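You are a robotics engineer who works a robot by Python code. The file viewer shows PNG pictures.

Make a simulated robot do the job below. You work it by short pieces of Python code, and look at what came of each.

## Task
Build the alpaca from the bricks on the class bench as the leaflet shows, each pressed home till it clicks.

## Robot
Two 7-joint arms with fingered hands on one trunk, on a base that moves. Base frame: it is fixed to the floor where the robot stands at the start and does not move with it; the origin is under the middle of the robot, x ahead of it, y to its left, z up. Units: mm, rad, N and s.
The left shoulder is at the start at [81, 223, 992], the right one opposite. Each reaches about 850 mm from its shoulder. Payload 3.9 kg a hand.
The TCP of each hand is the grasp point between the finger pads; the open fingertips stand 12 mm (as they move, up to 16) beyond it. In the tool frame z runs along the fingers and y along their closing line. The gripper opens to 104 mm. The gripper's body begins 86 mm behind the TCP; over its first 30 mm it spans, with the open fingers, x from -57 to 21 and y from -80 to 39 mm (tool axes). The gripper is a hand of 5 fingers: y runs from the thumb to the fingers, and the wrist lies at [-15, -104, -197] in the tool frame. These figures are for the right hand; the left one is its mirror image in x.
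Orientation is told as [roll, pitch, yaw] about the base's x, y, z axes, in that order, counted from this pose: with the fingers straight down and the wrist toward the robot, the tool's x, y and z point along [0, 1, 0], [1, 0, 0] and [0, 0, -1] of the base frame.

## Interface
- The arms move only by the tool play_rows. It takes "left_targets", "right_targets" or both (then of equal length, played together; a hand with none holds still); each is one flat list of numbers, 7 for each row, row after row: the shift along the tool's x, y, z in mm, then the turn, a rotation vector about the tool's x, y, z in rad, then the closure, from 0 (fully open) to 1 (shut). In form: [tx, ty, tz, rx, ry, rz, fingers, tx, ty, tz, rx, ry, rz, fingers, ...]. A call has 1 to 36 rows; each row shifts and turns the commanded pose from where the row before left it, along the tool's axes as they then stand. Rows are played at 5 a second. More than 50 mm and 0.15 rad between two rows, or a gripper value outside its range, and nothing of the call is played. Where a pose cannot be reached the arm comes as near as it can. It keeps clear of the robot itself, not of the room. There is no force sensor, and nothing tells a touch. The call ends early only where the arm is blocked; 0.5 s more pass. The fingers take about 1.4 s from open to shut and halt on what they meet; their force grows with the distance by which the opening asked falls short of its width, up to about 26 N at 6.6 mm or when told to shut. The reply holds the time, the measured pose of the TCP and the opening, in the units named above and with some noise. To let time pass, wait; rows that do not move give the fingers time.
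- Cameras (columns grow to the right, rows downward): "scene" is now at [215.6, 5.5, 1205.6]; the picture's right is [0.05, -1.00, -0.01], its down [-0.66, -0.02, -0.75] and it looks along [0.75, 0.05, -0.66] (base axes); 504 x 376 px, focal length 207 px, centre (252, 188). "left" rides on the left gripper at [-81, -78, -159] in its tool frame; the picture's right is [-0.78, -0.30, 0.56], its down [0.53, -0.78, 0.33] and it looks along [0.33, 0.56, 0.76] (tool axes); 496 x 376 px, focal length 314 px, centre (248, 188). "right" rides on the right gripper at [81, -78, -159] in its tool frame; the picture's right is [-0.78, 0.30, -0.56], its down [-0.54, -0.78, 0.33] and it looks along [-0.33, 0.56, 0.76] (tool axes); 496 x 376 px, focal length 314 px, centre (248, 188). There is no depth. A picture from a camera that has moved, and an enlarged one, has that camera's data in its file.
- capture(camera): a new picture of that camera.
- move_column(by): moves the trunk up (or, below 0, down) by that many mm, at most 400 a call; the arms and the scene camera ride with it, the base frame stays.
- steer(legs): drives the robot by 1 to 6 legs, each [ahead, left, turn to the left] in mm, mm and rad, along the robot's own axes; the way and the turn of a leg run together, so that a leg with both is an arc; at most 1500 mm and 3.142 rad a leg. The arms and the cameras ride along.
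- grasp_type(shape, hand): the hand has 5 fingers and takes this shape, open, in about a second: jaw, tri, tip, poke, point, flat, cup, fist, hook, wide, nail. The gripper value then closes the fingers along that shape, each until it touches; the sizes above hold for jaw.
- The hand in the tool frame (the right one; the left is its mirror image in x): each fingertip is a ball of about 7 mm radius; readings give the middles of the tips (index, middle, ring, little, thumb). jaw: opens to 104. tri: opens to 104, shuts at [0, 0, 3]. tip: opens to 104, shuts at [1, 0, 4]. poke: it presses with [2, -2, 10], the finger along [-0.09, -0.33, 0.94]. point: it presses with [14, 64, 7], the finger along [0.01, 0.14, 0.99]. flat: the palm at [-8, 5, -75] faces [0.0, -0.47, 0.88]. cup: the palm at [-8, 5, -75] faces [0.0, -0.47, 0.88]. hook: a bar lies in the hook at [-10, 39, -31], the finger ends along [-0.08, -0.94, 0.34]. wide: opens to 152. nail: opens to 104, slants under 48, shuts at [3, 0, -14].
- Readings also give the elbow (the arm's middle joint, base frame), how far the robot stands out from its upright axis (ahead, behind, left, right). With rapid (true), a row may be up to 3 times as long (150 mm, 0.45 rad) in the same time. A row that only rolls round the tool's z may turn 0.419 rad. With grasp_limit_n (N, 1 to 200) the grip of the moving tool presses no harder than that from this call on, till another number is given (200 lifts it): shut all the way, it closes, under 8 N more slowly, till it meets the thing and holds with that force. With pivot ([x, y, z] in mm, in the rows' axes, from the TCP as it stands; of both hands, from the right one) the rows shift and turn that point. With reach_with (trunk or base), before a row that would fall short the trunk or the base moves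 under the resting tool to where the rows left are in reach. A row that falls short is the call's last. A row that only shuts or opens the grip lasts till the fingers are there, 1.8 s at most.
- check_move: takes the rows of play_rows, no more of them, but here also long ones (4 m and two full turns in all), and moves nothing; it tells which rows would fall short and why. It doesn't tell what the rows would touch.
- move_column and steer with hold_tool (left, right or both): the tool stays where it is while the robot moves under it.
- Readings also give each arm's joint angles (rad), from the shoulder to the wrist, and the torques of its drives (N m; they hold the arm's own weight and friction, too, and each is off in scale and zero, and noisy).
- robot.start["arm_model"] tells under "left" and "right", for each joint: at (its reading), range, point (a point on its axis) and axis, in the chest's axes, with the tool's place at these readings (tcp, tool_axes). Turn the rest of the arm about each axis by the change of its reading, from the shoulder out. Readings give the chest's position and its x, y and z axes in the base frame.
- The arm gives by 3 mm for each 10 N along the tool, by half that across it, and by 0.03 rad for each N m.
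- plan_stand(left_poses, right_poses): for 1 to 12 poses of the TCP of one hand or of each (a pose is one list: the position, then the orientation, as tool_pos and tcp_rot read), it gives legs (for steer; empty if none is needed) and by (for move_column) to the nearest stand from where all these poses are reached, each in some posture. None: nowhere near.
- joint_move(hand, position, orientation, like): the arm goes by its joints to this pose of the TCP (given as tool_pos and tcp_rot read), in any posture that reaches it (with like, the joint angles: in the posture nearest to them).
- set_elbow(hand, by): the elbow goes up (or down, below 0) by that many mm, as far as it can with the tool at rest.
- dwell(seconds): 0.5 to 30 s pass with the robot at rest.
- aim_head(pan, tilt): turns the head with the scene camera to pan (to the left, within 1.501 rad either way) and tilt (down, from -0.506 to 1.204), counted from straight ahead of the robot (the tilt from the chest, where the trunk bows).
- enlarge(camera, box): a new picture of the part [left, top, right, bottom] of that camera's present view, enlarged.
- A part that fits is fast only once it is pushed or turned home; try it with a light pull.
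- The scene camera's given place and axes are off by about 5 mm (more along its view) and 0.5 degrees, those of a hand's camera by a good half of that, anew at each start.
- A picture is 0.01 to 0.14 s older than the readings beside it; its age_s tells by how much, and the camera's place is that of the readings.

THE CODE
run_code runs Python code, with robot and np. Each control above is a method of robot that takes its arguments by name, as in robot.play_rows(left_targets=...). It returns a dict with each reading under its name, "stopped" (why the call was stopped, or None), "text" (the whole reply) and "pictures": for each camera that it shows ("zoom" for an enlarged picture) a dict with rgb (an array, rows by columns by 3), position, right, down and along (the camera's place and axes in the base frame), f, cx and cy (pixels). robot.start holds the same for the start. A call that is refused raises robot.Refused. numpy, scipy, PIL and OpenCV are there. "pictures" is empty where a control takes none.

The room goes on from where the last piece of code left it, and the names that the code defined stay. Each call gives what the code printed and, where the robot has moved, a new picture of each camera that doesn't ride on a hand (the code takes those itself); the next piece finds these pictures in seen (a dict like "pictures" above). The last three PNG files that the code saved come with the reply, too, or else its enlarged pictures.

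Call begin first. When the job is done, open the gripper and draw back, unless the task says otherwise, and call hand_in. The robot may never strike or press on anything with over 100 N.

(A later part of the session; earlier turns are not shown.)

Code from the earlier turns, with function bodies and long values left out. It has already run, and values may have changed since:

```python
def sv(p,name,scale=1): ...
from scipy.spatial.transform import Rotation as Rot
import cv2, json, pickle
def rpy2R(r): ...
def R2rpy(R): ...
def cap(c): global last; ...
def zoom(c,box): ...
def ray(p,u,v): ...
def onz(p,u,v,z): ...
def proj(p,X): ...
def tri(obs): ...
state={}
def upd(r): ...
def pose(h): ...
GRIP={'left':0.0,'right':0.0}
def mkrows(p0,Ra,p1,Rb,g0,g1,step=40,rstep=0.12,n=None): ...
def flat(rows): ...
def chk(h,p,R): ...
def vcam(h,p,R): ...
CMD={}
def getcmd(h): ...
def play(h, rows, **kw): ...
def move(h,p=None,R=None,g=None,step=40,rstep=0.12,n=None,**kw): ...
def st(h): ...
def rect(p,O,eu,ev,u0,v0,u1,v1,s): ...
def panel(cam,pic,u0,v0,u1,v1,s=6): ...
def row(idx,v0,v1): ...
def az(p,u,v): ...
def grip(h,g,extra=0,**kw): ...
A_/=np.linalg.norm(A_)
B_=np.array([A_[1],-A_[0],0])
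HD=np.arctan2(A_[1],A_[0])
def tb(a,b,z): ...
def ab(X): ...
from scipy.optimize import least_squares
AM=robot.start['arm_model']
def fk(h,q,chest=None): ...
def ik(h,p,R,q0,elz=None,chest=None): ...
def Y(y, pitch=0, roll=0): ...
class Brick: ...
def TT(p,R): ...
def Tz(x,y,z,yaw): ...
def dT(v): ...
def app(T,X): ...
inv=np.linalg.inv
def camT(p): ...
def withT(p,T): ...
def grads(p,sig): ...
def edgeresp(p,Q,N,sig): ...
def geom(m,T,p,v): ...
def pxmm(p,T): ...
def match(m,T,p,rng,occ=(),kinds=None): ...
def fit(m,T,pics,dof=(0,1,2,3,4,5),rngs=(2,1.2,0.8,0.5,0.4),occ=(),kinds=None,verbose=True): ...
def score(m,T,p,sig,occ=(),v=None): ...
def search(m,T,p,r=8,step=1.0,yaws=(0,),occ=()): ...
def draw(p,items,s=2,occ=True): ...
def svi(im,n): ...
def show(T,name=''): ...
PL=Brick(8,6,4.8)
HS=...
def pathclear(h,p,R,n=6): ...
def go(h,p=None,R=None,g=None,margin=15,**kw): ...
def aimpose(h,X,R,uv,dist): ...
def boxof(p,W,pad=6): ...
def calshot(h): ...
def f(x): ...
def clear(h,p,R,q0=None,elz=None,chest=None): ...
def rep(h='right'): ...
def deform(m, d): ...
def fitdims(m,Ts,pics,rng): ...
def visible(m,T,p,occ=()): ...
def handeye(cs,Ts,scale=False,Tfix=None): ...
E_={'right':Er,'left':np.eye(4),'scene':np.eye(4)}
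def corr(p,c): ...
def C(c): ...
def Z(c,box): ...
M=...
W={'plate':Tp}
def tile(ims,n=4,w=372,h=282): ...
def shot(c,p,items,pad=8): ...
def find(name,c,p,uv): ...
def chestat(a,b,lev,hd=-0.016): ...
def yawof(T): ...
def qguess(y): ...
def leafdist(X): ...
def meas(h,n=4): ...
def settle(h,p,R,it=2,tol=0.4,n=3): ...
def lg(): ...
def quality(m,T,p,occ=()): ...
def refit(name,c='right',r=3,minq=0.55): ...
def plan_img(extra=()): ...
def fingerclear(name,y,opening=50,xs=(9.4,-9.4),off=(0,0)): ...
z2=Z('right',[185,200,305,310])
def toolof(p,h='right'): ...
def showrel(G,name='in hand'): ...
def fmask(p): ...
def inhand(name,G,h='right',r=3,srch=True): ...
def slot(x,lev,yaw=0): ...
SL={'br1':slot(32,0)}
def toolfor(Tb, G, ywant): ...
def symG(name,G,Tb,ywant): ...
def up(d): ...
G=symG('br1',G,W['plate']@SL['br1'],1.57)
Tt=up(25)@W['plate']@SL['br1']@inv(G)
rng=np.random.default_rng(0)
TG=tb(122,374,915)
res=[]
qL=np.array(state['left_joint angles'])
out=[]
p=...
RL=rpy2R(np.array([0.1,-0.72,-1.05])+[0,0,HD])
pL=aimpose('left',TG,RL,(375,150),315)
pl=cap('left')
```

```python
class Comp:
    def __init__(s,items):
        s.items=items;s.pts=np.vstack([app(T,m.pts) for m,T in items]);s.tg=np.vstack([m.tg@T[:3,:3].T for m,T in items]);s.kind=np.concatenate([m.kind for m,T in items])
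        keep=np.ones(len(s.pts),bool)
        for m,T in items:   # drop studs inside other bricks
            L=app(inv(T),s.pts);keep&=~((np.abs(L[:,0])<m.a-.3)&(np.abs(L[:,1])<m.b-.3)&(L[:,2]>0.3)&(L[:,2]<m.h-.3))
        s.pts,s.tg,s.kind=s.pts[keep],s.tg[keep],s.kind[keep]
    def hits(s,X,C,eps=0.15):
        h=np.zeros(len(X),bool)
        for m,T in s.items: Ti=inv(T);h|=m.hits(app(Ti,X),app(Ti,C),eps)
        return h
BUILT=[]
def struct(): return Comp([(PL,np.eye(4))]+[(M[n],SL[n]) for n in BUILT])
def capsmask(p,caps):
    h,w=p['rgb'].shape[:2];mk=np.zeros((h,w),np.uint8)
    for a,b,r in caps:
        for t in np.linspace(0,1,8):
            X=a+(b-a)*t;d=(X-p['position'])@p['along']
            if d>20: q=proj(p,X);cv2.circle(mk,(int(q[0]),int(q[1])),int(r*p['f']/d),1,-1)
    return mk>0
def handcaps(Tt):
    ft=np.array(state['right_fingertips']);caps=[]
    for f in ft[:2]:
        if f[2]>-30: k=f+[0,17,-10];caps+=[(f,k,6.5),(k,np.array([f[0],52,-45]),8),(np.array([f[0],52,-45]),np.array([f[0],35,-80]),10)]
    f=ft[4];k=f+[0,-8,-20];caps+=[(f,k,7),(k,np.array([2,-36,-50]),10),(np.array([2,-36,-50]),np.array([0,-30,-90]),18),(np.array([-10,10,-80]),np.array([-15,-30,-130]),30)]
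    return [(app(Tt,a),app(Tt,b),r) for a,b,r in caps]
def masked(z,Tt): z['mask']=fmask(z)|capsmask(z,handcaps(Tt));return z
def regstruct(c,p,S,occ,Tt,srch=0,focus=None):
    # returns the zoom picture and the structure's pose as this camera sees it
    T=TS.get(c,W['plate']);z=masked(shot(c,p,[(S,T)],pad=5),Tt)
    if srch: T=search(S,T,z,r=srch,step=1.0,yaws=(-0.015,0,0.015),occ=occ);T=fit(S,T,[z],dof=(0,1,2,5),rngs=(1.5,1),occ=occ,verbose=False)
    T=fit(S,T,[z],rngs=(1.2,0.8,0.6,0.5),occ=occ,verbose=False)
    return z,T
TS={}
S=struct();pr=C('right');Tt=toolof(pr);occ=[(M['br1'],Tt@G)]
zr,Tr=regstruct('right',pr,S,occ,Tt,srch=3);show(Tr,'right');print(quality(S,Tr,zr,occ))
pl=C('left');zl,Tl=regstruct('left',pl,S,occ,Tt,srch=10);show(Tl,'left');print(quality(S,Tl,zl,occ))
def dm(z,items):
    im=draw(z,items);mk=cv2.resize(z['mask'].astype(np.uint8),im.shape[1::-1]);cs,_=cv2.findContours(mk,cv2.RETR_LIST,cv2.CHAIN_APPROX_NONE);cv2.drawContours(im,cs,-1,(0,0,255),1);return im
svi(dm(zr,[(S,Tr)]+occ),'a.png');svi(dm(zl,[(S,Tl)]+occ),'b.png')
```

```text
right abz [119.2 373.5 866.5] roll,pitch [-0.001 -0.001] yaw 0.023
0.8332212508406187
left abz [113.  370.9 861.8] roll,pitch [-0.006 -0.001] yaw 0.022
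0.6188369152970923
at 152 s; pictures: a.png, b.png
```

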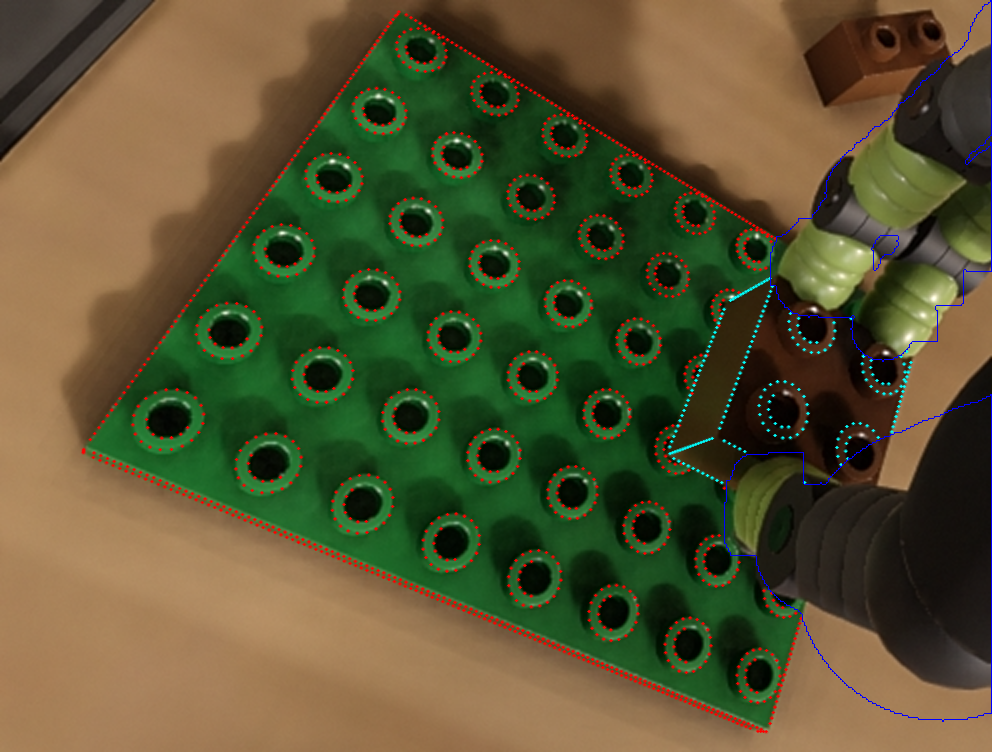

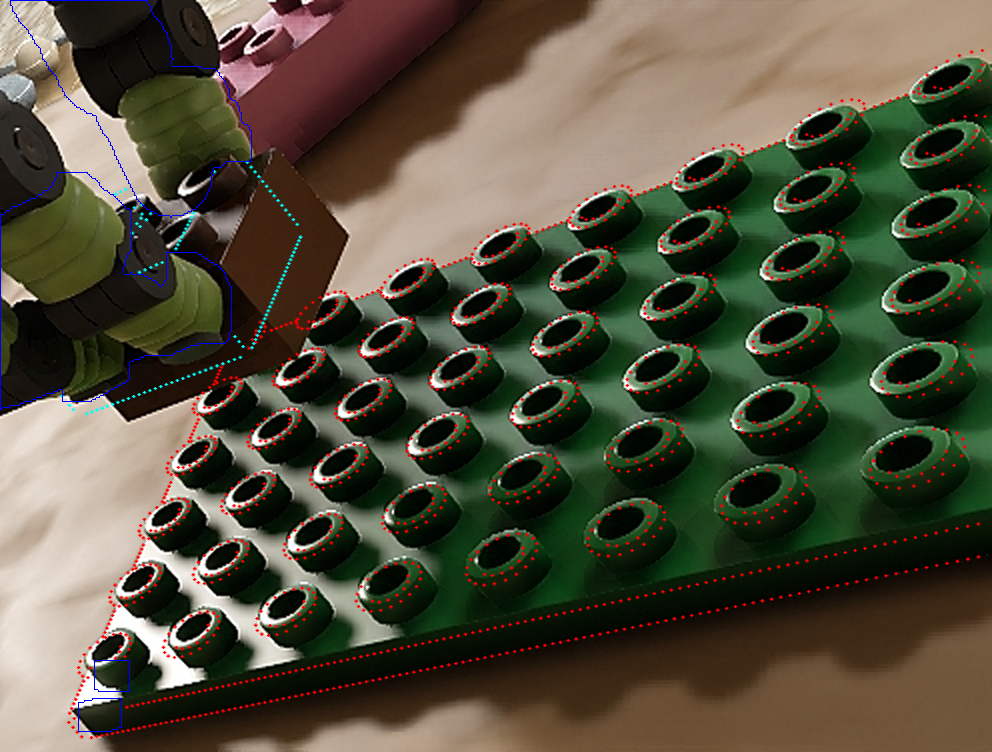

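```python
uv=np.array([[111,647],[914,453],[952,76],[334,307],[505,551],[604,205]])/2
ob=np.array([[56,40],[-56,40],[-56,-40],[40,-40],[-8,40],[-8,-40]]);ob=np.c_[ob,np.full(6,PL.h+4.5)]
so=least_squares(lambda v:(proj(zl,app(Tl@dT(v),ob))-uv).ravel(),np.zeros(6));Tl=Tl@dT(so.x);show(Tl);print(np.round(so.fun,1))
Tl=fit(S,Tl,[zl],rngs=(0.6,0.4,0.3),kinds=(3,4));show(Tl)
Tc=camT(zl);E_['left']=inv(Tc)@W['plate']@inv(Tl)@Tc;print(np.round(E_['left'][:3,3],1),Rot.from_matrix(E_['left'][:3,:3]).as_rotvec())
pl=C('left');zl=masked(shot('left',pl,[(S,W['plate'])],pad=5),Tt)
d,(Tl,Tr)=fitdims(PL,[W['plate'],Tr],[zl,zr],0.7)
svi(dm(zl,[(S,Tl)]+occ),'b.png')
```

```text
abz [115.  375.8 859.1] roll,pitch [-0.004 -0.001] yaw 0.019
[ 1.6 -0.2 -1.  -0.3  1.7 -0.1 -2.6  0.2  0.1  0.2  0.1  0.3]
fit n 1224 / 1289 med err mm 0.07
 abz [116.2 375.9 859.1] roll,pitch [-0.002 -0.003] yaw 0.023
[-7.4 -2.9  0.9] [-0.0022055   0.00313947  0.00021607]
dro,dri,dsh,dgap,dh [-0.05 -0.11 -0.3   0.    0.73] 0.08277226220726577
at 152 s; pictures: b.png
```

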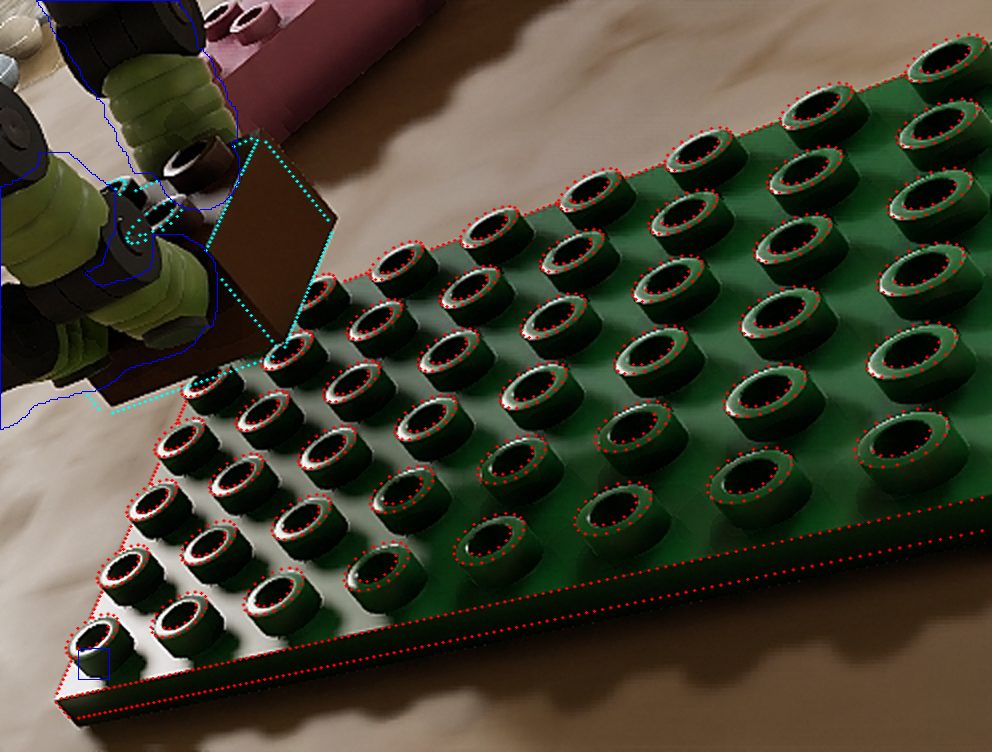

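```python
PL.h=6.4;PL.build();ZT=862.9
for n in W: W[n]=up(-2)@W[n]
SL={'br1':slot(32,0),'br2':slot(-32,0),'w6':slot(0,1),'pur':slot(0,2,np.pi/2),'pinkp':slot(0,3),'slope':slot(-32,3),'tan':slot(40,5),'ear':slot(24,6,np.pi/2)}
def errs(D):
    e=Rot.from_matrix(D[:3,:3]).as_rotvec();return f'dxyz {np.round(D[:3,3],2)} rot {np.round(e,3)}'
def measure(name,G,cams=('right','left'),save=True,held=True,Tb0=None,verbose=True):
    """pose of the brick in the plate's frame"""
    m=M[name];S=struct();P={c:C(c) for c in cams};Tt=toolof(P['right']) if 'right' in P else TT(*pose('right'))
    Zs={};Zb={};Tsee={};qs={}
    Tb=None
    for c in cams:
        T0=TS.get(c,W['plate'])
        if Tb is None: Tb=inv(T0)@Tt@G if held else Tb0
        Trel=inv(Tsee['right'])@Tt if 'right' in Tsee else inv(T0)@Tt
        occ=[(m,T0@Tb)]
        z=masked(shot(c,P[c],[(S,T0)],pad=4),T0@Trel)
        T=search(S,T0,z,r=2.4,step=0.8,occ=occ)
        T=fit(S,T,[z],dof=(0,1,2,5),rngs=(1.2,0.8),occ=occ,verbose=False)
        T=fit(S,T,[z],rngs=(0.8,0.6,0.45),occ=occ,verbose=False);qs[c]=quality(S,T,z,occ)
        Tsee[c]=T;Zs[c]=z
        if c=='right' and held: Tb=inv(T)@Tt@G;Trel=inv(T)@Tt
        zb=masked(shot(c,P[c],[(m,T@Tb)],pad=9),T@Trel)
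        # refine the structure with the close picture too
        T=fit(S,T,[z,zb],rngs=(0.45,0.35),occ=[(m,T@Tb)],verbose=False);Tsee[c]=T
        Zb[c]=withT(zb,inv(T)@camT(zb))
        if c=='right':
            if held: Tb=inv(T)@Tt@G
            Tb=fit(m,Tb,[Zb[c]],rngs=(1.5,1,0.7,0.5,0.35),occ=[(S,np.eye(4))],verbose=False);Tb1=Tb
    occ=[(S,np.eye(4))]
    Tb=fit(m,Tb,list(Zb.values()),rngs=(1.2,0.8,0.5,0.35,0.3),occ=occ,verbose=False)
    qb=[round(quality(m,Tb,z,occ),2) for z in Zb.values()]
    for c in cams:
        if qs[c]>0.55: TS[c]=Tsee[c]
    D=inv(TT(SL[name][:3,3],np.eye(3)))@Tb@TT([0,0,0],SL[name][:3,:3].T)
    if verbose:
        print(name,errs(D),'| q',{c:round(q,2) for c,q in qs.items()},qb,'| one cam',np.round(Tb1[:3,3]-SL[name][:3,3],2) if 'right' in cams else '')
    if save: svi(np.hstack([cv2.resize(draw(z,[(S,np.eye(4)),(m,Tb)]),None,fx=0.75,fy=0.75,interpolation=cv2.INTER_AREA)[:564] for z in Zb.values()]),'m.png')
    out=dict(Tb=Tb,D=D,Ts=Tsee[cams[0]],Tt=Tt,G=inv(Tt)@Tsee[cams[0]]@Tb,qs=qs,qb=qb,Zb=Zb,Zs=Zs);globals()['ML']=out
    return out
TS={}
o=measure('br1',G);showrel(o['G']);showrel(G);show(TS['right']);show(TS['left'])
```

```text
br1 dxyz [-2.06 -1.87 26.97] rot [ 0.014  0.018 -0.001] | q {'right': 0.82, 'left': 0.9} [0.97, 0.83] | one cam [-1.76 -1.55 25.97]
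in hand xyz(tool) [ 1.28 -0.9  17.57] tilt [ 0.009 -0.002] yaw -3.117
in hand xyz(tool) [ 0.45 -0.24 19.17] tilt [-0.005 -0.013] yaw -3.115
 abz [119.3 373.3 864.2] roll,pitch [ 0.002 -0.005] yaw 0.023
 abz [119.4 374.5 862.7] roll,pitch [ 0.    -0.001] yaw 0.022
at 152 s; pictures: m.png
```

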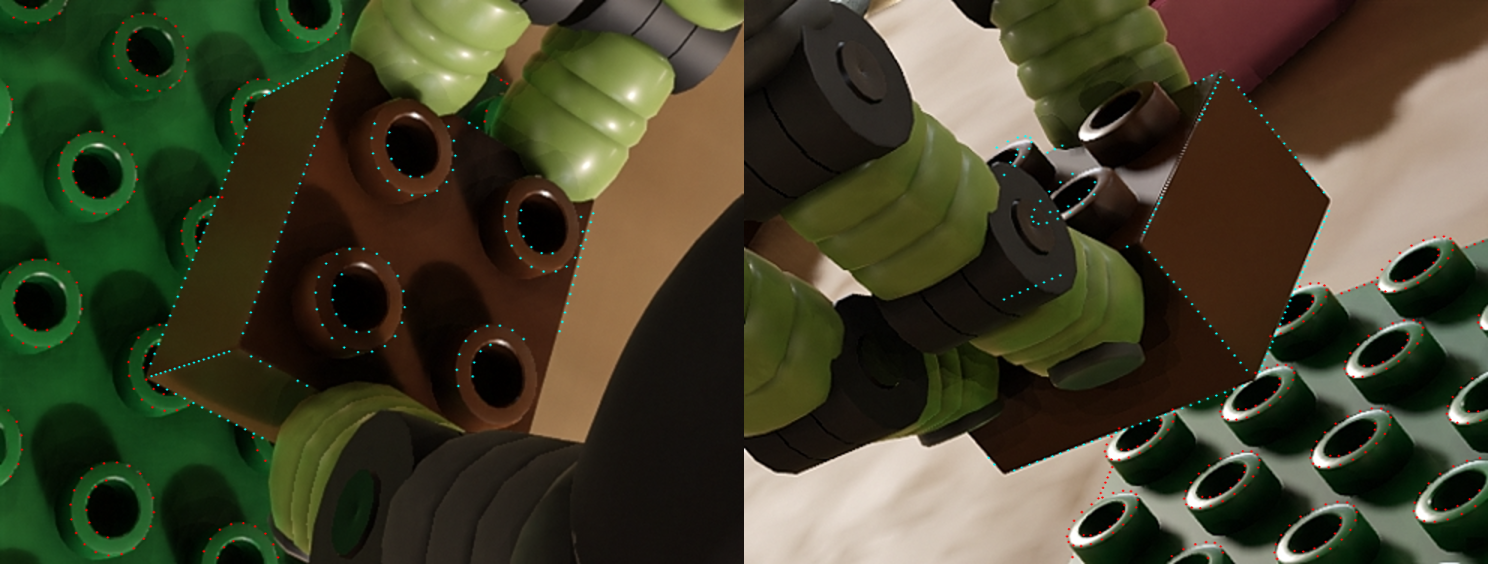

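```python
def correct(name,o,h,gain=1.0,rgain=1.0,off=(0,0),step=6,n=None):
    Tdes=TT([off[0],off[1],h],np.eye(3))@SL[name];Tb=o['Tb'];Ts=o['Ts']
    dp=(Tdes[:3,3]-Tb[:3,3])*[gain,gain,1];dr=Rot.from_matrix(Tdes[:3,:3]@Tb[:3,:3].T).as_rotvec()*rgain
    Tn=TT(Tb[:3,3]+dp,Rot.from_rotvec(dr).as_matrix()@Tb[:3,:3])
    Dw=Ts@Tn@inv(Tb)@inv(Ts);Tc=Dw@TT(*getcmd('right'))
    assert np.linalg.norm(Tc[:3,3]-getcmd('right')[0])<45 and np.linalg.norm(dr)<0.25
    move('right',Tc[:3,3],Tc[:3,:3],step=step,rstep=0.03,n=n);upd(robot.dwell(seconds=0.5))
for h in (10,8,7.5,7.5):
    correct('br1',o,h);lg();o=measure('br1',o['G'])
```

```text
153.5 [152.8 372.5 896.2] [-0.9  1.4 -0.4] [-0.004  0.003 -0.001] [167.9, -139.7, 1129.6] [7.94, 0.2, 8.7, 0.17, 0.49, 0.33, 0.0]
br1 dxyz [ 0.55  0.81 10.08] rot [-0.005  0.009  0.001] | q {'right': 0.81, 'left': 0.91} [0.96, 0.78] | one cam [0.8  0.98 9.31]
154.6 [152.5 371.5 895.7] [-0.6 -0.5  1.2] [-0.002  0.002 -0.   ] [167.9, -139.7, 1129.6] [7.83, 0.22, 8.66, -0.17, 0.49, 0.33, 0.0]
br1 dxyz [-0.39  0.13  7.67] rot [ 0.001 -0.013  0.003] | q {'right': 0.82, 'left': 0.91} [0.96, 0.79] | one cam [-0.22  0.29  7.08]
155.6 [151.9 371.1 895.5] [-1.8 -1.   1.2] [-0.004  0.     0.003] [167.9, -139.7, 1129.6] [7.92, -0.29, 8.54, 0.11, 0.47, 0.35, -0.03]
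br1 dxyz [ 0.32 -0.15  7.49] rot [-0.004  0.013  0.002] | q {'right': 0.82, 'left': 0.91} [0.94, 0.81] | one cam [0.59 0.08 6.67]
156.5 [150.1 372.6 894.5] [-3.   0.6  0.2] [-0.005  0.     0.003] [167.9, -139.7, 1129.6] [7.77, 0.55, 8.61, -0.22, 0.5, 0.33, -0.02]
br1 dxyz [0.44 0.04 7.  ] rot [-0.008 -0.021 -0.025] | q {'right': 0.83, 'left': 0.91} [0.93, 0.81] | one cam [0.71 0.26 6.19]
at 156 s; pictures: scene, m.png
```

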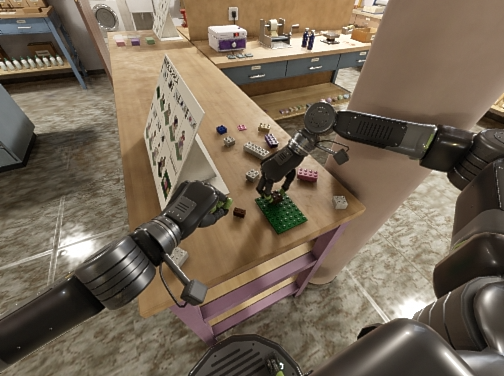

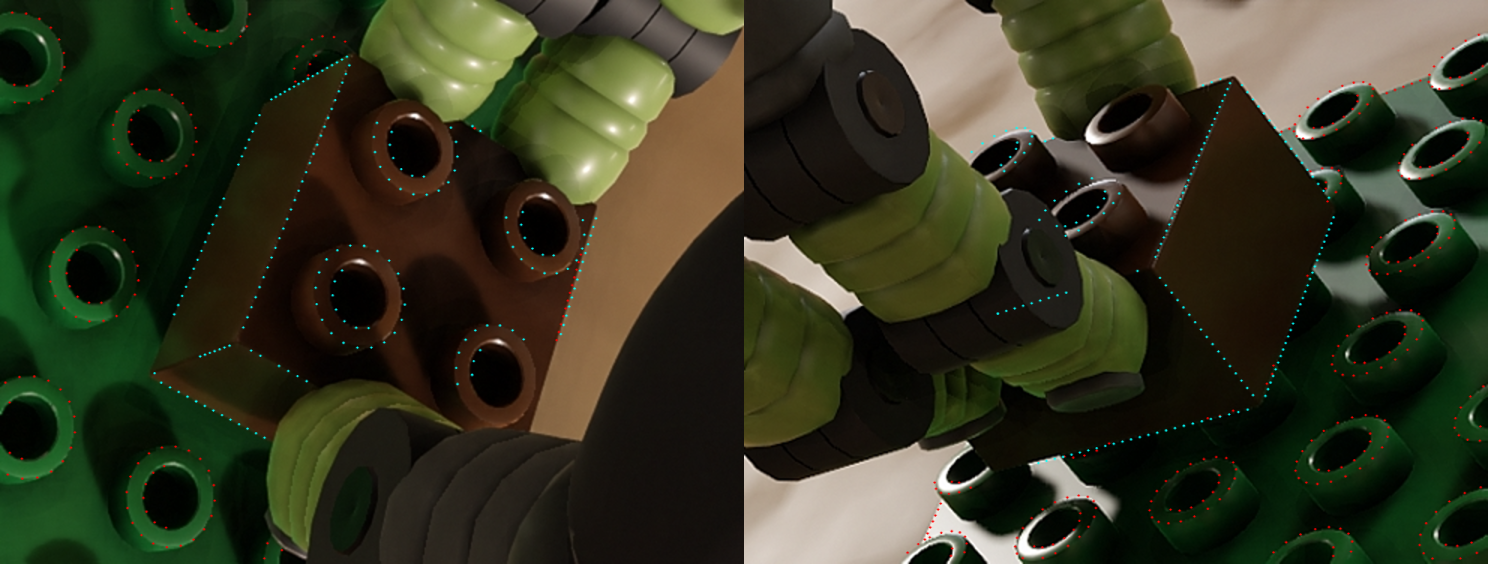

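```python
showrel(o['G'])
for i in range(3):
    upd(robot.dwell(seconds=0.5));o=measure('br1',o['G']);showrel(o['G']);print(np.round(R2rpy(pose('right')[1])-[0,0,HD],3))
z3=Z('right',[185,200,305,310]);svi(np.hstack([z2['rgb'],z3['rgb']]),'a.png');print(state['right_fingertips'])
svi(draw(o['Zb']['right'],[(struct(),np.eye(4)),(M['br1'],o['Tb'])],2),'b.png')
```

```text
in hand xyz(tool) [ 0.73 -0.91 17.67] tilt [ 0.    -0.019] yaw -3.141
br1 dxyz [ 0.46 -0.07  7.04] rot [-0.008 -0.023 -0.027] | q {'right': 0.83, 'left': 0.91} [0.97, 0.81] | one cam [0.7  0.15 6.32]
in hand xyz(tool) [ 0.74 -0.92 17.71] tilt [-0.001 -0.019] yaw 3.141
[-0.011  0.005  1.564]
br1 dxyz [ 0.45 -0.05  7.08] rot [-0.009 -0.023 -0.027] | q {'right': 0.82, 'left': 0.91} [0.93, 0.81] | one cam [0.7  0.18 6.37]
in hand xyz(tool) [ 0.74 -0.92 17.71] tilt [-0.003 -0.019] yaw 3.141
[-0.011  0.005  1.564]
br1 dxyz [ 0.47 -0.01  7.06] rot [-0.007 -0.023 -0.026] | q {'right': 0.82, 'left': 0.91} [0.96, 0.81] | one cam [0.71 0.2  6.33]
in hand xyz(tool) [ 0.72 -0.9  17.72] tilt [-0.001 -0.019] yaw 3.141
[-0.011  0.005  1.564]
[[8.4, 20.0, 3.8], [-9.1, 20.0, 4.4], [-24.1, -4.1, -65.7], [-37.3, -5.7, -71.4], [0.5, -21.7, 3.5]]
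at 158 s; pictures: scene, m.png, a.png, b.png
```

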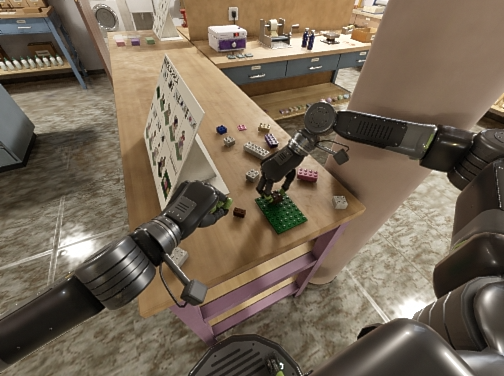

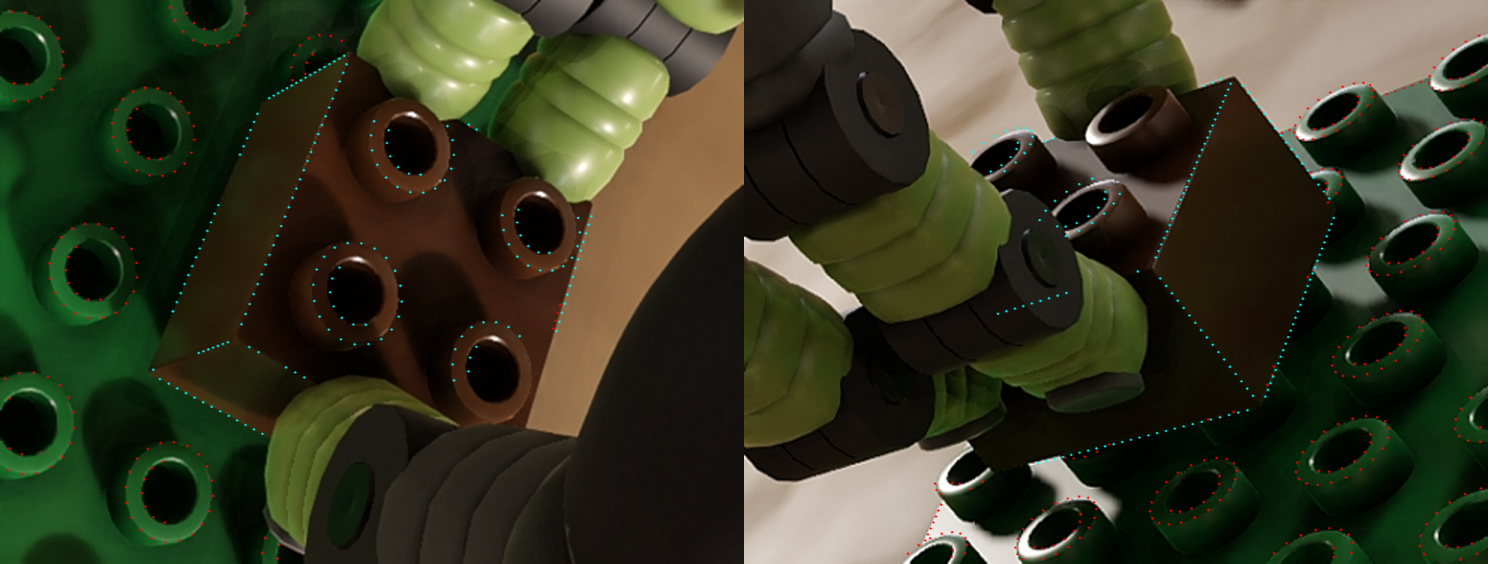

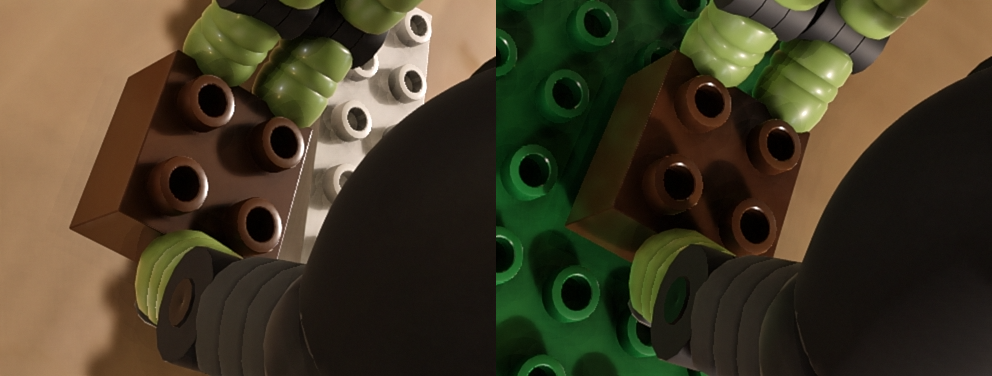

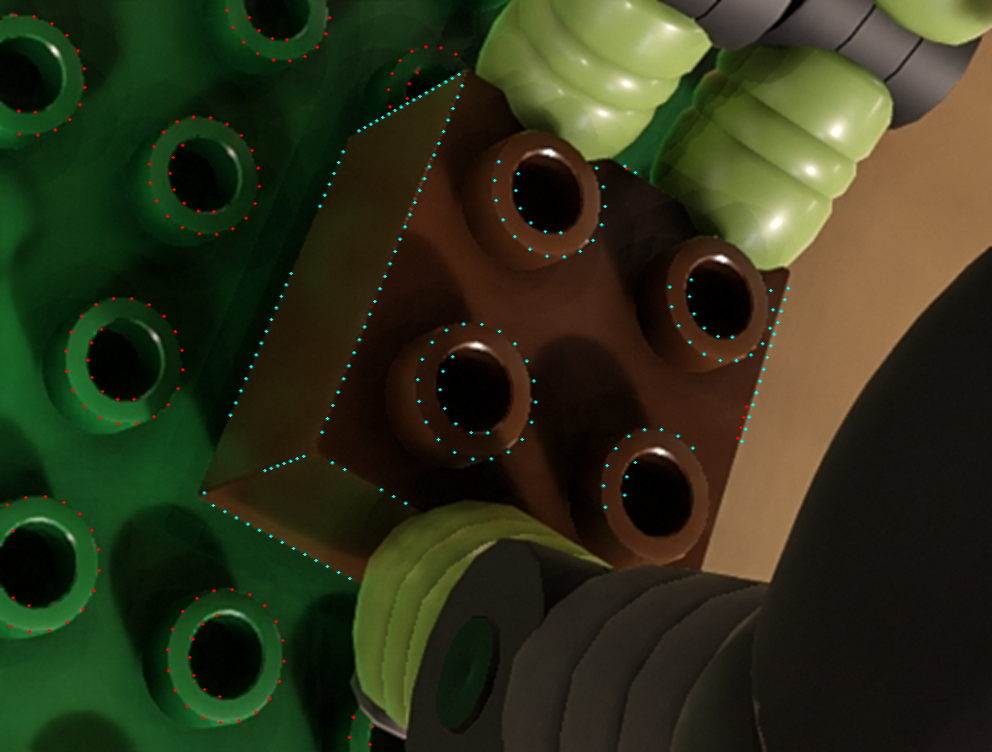

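```python
correct('br1',o,6);o=measure('br1',o['G']);showrel(o['G'])
tq0=np.array(state['right_joint torques'])
def force():
    q=np.array(state['right_joint angles']);p,R,pts,ax=fk('right',q);J=np.array([np.cross(ax[i],(p-pts[i])/1000) for i in range(7)])
    F=np.linalg.lstsq(J,np.array(state['right_joint torques'])-tq0,rcond=None)[0];return np.round([F@A_,F@B_,F[2]],1)
def down(d,n=2):
    move('right',getcmd('right')[0]-[0,0,d],n=n);upd(robot.dwell(seconds=0.5))
if np.abs(o['D'][:2,3]).max()<0.7:
  for i in range(3):
    down(1.5);o=measure('br1',o['G']);showrel(o['G']);print('cmd z',round(getcmd('right')[0][2],1),'F',force())
```

```text
br1 dxyz [0.53 0.18 6.19] rot [ 0.001 -0.006  0.014] | q {'right': 0.8, 'left': 0.91} [0.94, 0.81] | one cam [0.78 0.45 5.38]
in hand xyz(tool) [ 0.31 -0.94 17.74] tilt [-0.004 -0.018] yaw -3.121
br1 dxyz [0.95 0.63 4.9 ] rot [ 0.002 -0.018  0.016] | q {'right': 0.81, 'left': 0.91} [0.96, 0.85] | one cam [1.18 0.9  4.05]
in hand xyz(tool) [ 0.25 -0.92 17.72] tilt [-0.003 -0.03 ] yaw -3.12
cmd z 891.8 F [ 0.2 -0.3 -0.6]
br1 dxyz [0.73 0.33 4.36] rot [-0.001  0.013  0.018] | q {'right': 0.8, 'left': 0.91} [0.93, 0.84] | one cam [1.   0.6  3.58]
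in hand xyz(tool) [ 0.52 -0.92 17.59] tilt [-0.006  0.   ] yaw -3.117
cmd z 890.3 F [-0.4  0.2 -1.5]
br1 dxyz [0.05 0.1  3.54] rot [-0.004 -0.003  0.006] | q {'right': 0.82, 'left': 0.92} [0.95, 0.82] | one cam [0.35 0.38 2.74]
in hand xyz(tool) [ 0.31 -1.04 17.55] tilt [-0.009 -0.014] yaw -3.124
cmd z 888.8 F [-0.1 -1.6 -3. ]
at 163 s; pictures: scene, m.png
```

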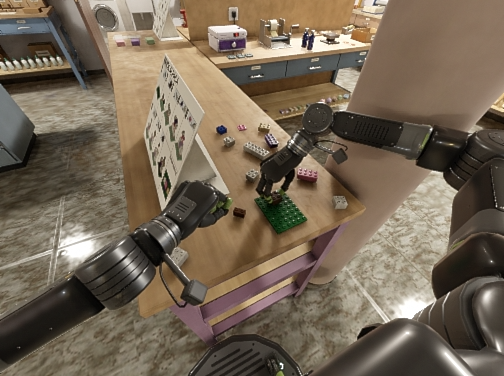

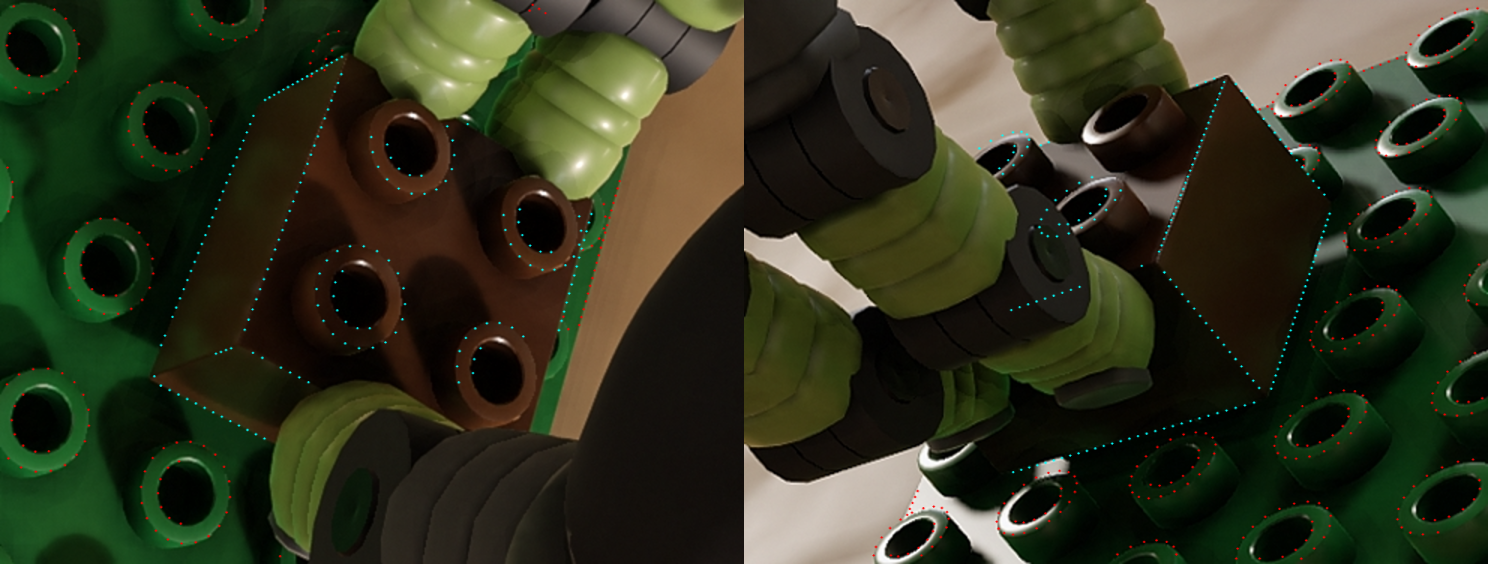

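```python
for i in range(6):
    down(1.5);o=measure('br1',o['G']);showrel(o['G']);F=force();print('cmd z',round(getcmd('right')[0][2],1),'meas z',state['right_tool_pos'][2],'F',F)
    if o['D'][2,3]<0.5 or abs(F[2])>28: break
```

```text
br1 dxyz [0.13 0.1  3.47] rot [-0.001 -0.013  0.006] | q {'right': 0.8, 'left': 0.91} [0.98, 0.85] | one cam [0.35 0.37 2.64]
in hand xyz(tool) [ 0.26 -0.95 17.44] tilt [-0.007 -0.023] yaw -3.123
cmd z 887.3 meas z 889.3 F [-0.5  0.2 -4.4]
br1 dxyz [0.03 0.11 3.39] rot [-0.003  0.007  0.006] | q {'right': 0.83, 'left': 0.91} [0.96, 0.8] | one cam [0.38 0.43 2.41]
in hand xyz(tool) [ 0.53 -1.14 17.2 ] tilt [-0.01  -0.003] yaw -3.124
cmd z 885.8 meas z 889.0 F [ 0.3 -1.7 -6.1]
br1 dxyz [0.14 0.15 3.11] rot [-0.007 -0.011  0.005] | q {'right': 0.82, 'left': 0.9} [0.96, 0.82] | one cam [0.39 0.42 2.25]
in hand xyz(tool) [ 0.34 -1.44 17.05] tilt [-0.011 -0.019] yaw -3.123
cmd z 884.3 meas z 889.3 F [-0.6 -2.1 -7.3]
br1 dxyz [0.17 0.15 2.23] rot [-0.004 -0.005  0.006] | q {'right': 0.8, 'left': 0.91} [0.96, 0.82] | one cam [0.42 0.45 1.39]
in hand xyz(tool) [ 0.93 -1.65 17.  ] tilt [-0.009 -0.013] yaw -3.122
cmd z 882.8 meas z 889.3 F [ 0.1 -2.1 -8.6]
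br1 dxyz [0.12 0.15 0.32] rot [-0.004 -0.012  0.008] | q {'right': 0.81, 'left': 0.91} [0.98, 0.77] | one cam [ 0.36  0.44 -0.36]
in hand xyz(tool) [ 0.7  -1.57 17.12] tilt [-0.009 -0.018] yaw -3.12
cmd z 881.3 meas z 886.5 F [-1.5 -0.9 -8.2]
at 168 s; pictures: scene, m.png
```

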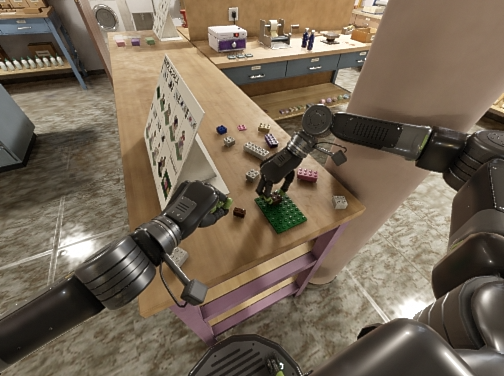

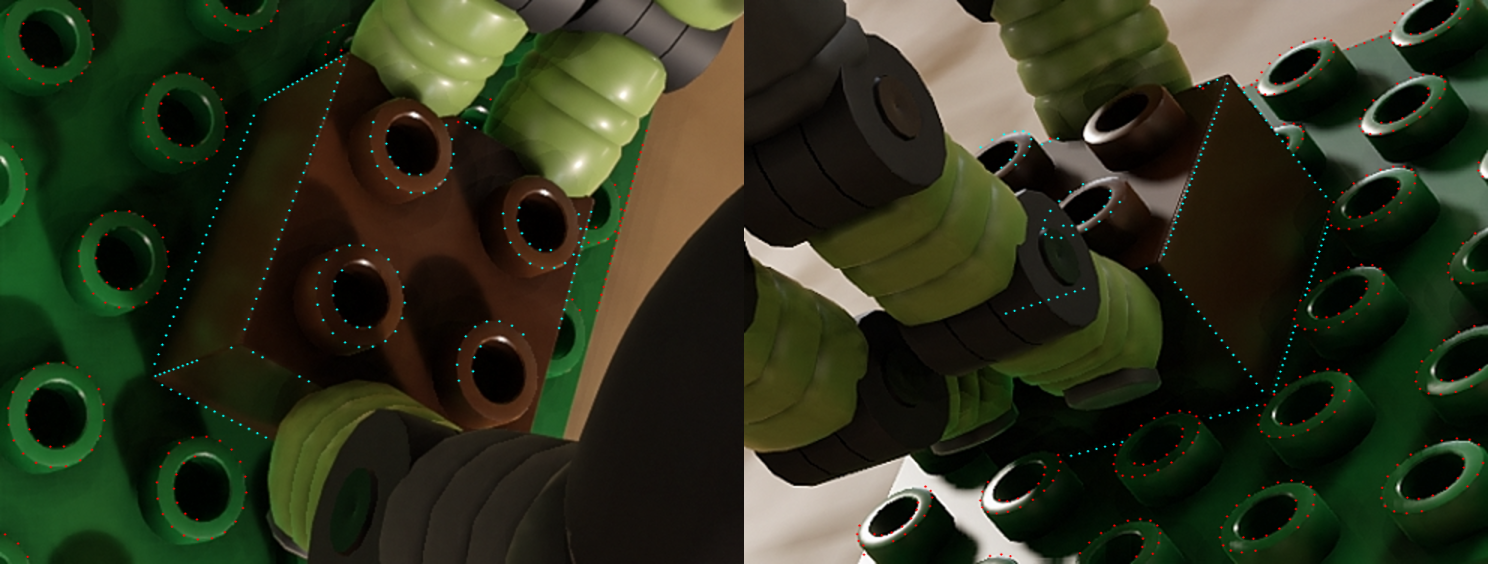

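```python
def info(): print('   cmd z',round(getcmd('right')[0][2],1),'meas z',state['right_tool_pos'][2],'F',force(),'plate',ab(TS['left'][:3,3]),np.round(Rot.from_matrix(TS['left'][:3,:3]).as_euler('xyz')-[0,0,HD],3),'G',np.round(ML['G'][:3,3],1))
for d in (2,2):
    down(d);o=measure('br1',o['G']);info()
for d in (-7,-3,-2,-1.5):
    down(d,n=3);o=measure('br1',o['G']);info()
```

```text
br1 dxyz [0.11 0.16 0.04] rot [ 0.003 -0.001  0.007] | q {'right': 0.82, 'left': 0.92} [0.94, 0.79] | one cam [ 0.35  0.42 -0.51]
   cmd z 879.3 meas z 886.0 F [ -2.4  -0.9 -10.4] plate [120.8 374.2 863.5] [0.001 0.    0.027] G [ 0.8 -1.6 16.9]
br1 dxyz [0.13 0.21 0.14] rot [ 0.007 -0.005  0.008] | q {'right': 0.83, 'left': 0.91} [0.95, 0.8] | one cam [ 0.38  0.5  -0.6 ]
   cmd z 877.3 meas z 886.2 F [ -1.9  -1.3 -14.1] plate [120.9 373.8 863.9] [ 0.001 -0.001  0.027] G [ 0.8 -1.7 16.5]
br1 dxyz [0.12 0.19 0.09] rot [ 0.005 -0.004  0.007] | q {'right': 0.82, 'left': 0.91} [0.97, 0.72] | one cam [ 0.32  0.43 -0.47]
   cmd z 884.3 meas z 887.9 F [-1.1 -0.4 -3.6] plate [121.  375.  863.8] [-0.     0.001  0.03 ] G [ 0.7 -1.4 17.4]
br1 dxyz [0.1  0.18 0.07] rot [ 0.006 -0.003  0.008] | q {'right': 0.81, 'left': 0.87} [0.98, 0.81] | one cam [ 0.39  0.44 -0.58]
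   cmd z 887.3 meas z 889.1 F [ 0.2 -0.6 -0.3] plate [120.9 375.6 865.1] [-0.004  0.003  0.041] G [ 0.8 -1.4 17.7]
br1 dxyz [0.15 0.16 0.16] rot [ 0.005 -0.007  0.006] | q {'right': 0.79, 'left': 0.89} [0.98, 0.79] | one cam [-0.06 -0.08  0.11]
   cmd z 889.3 meas z 890.6 F [ 0.2 -0.3 -0.1] plate [120.9 376.1 866.7] [-0.004  0.003  0.042] G [ 0.8 -1.4 17.6]
br1 dxyz [0.16 0.09 0.12] rot [ 0.002 -0.005  0.006] | q {'right': 0.85, 'left': 0.87} [0.96, 0.79] | one cam [-0.09 -0.2   0.2 ]
   cmd z 890.8 meas z 892.2 F [-0.  -0.2 -0.2] plate [120.  375.2 868.7] [-0.006  0.002  0.024] G [ 1.  -1.3 17.8]
at 176 s; pictures: scene, m.png
```

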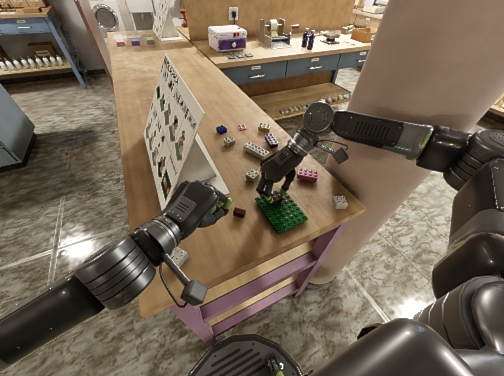

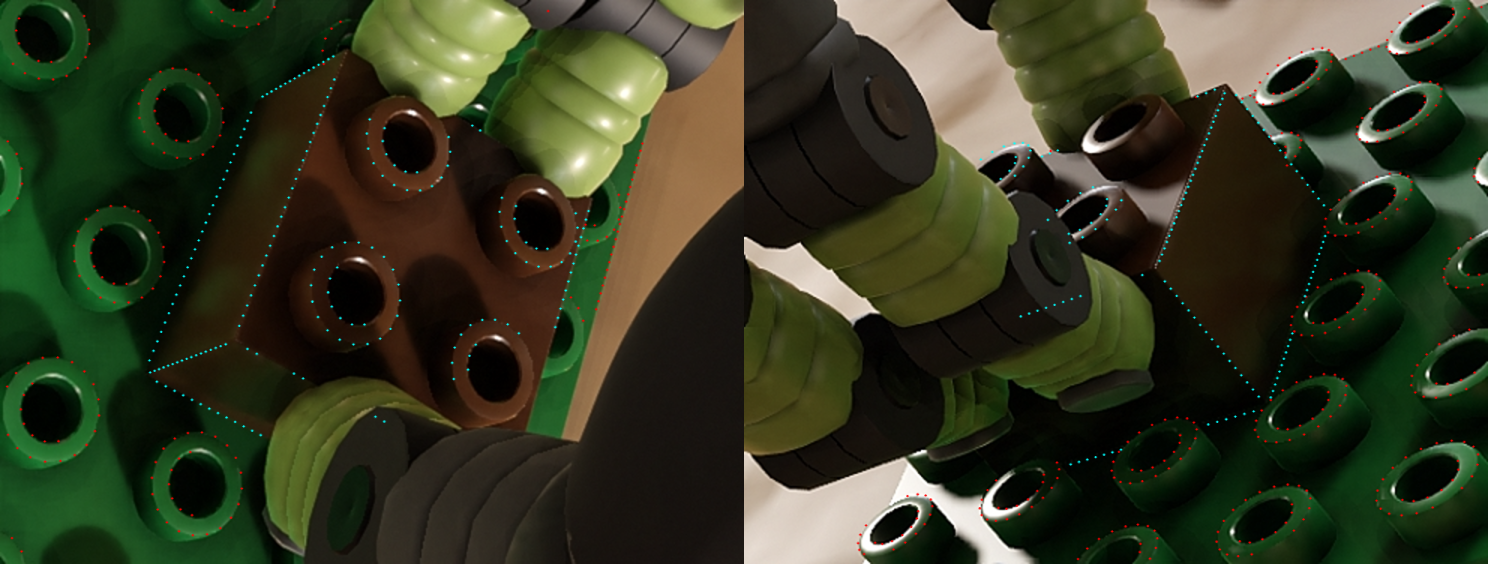

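```python
down(5.5,n=4);o=measure('br1',o['G']);info()
grip('right',0.55);print(state['right_opening'],state['right_fingertips'])
move('right',getcmd('right')[0]+[0,0,45],step=8);upd(robot.dwell(seconds=0.5))
o=measure('br1',None,held=False,Tb0=SL['br1']);BUILT.append('br1');W['br1']=None;W.pop('br1');W['plate']=Tz(*TS['right'][:2,3],ZT,HD+yawof(TS['right']));show(TS['right']);show(TS['left'])
```

```text
br1 dxyz [ 0.03  3.11 -4.74] rot [-0.011  0.021  0.017] | q {'right': 0.4, 'left': 0.33} [0.95, 0.4] | one cam [ 0.01  3.04 -4.77]
   cmd z 885.3 meas z 887.6 F [ 0.1 -1.  -2.6] plate [120.  375.2 868.7] [-0.006  0.002  0.024] G [ 1.4 -1.7 17.2]
45.9 [[8.9, 30.2, 3.4], [-9.5, 30.5, 4.0], [-25.2, -8.3, -56.8], [-36.8, -8.0, -62.5], [0.0, -30.9, 3.3]]
br1 dxyz [ 0.19  0.2  -0.19] rot [ 0.001 -0.005  0.005] | q {'right': 0.83, 'left': 0.38} [0.99, 0.29] | one cam [0.04 0.03 0.45]
 abz [118.6 373.4 863.2] roll,pitch [ 0.005 -0.001] yaw 0.022
 abz [120.  375.2 868.7] roll,pitch [-0.006  0.002] yaw 0.024
at 181 s; pictures: scene, m.png
```

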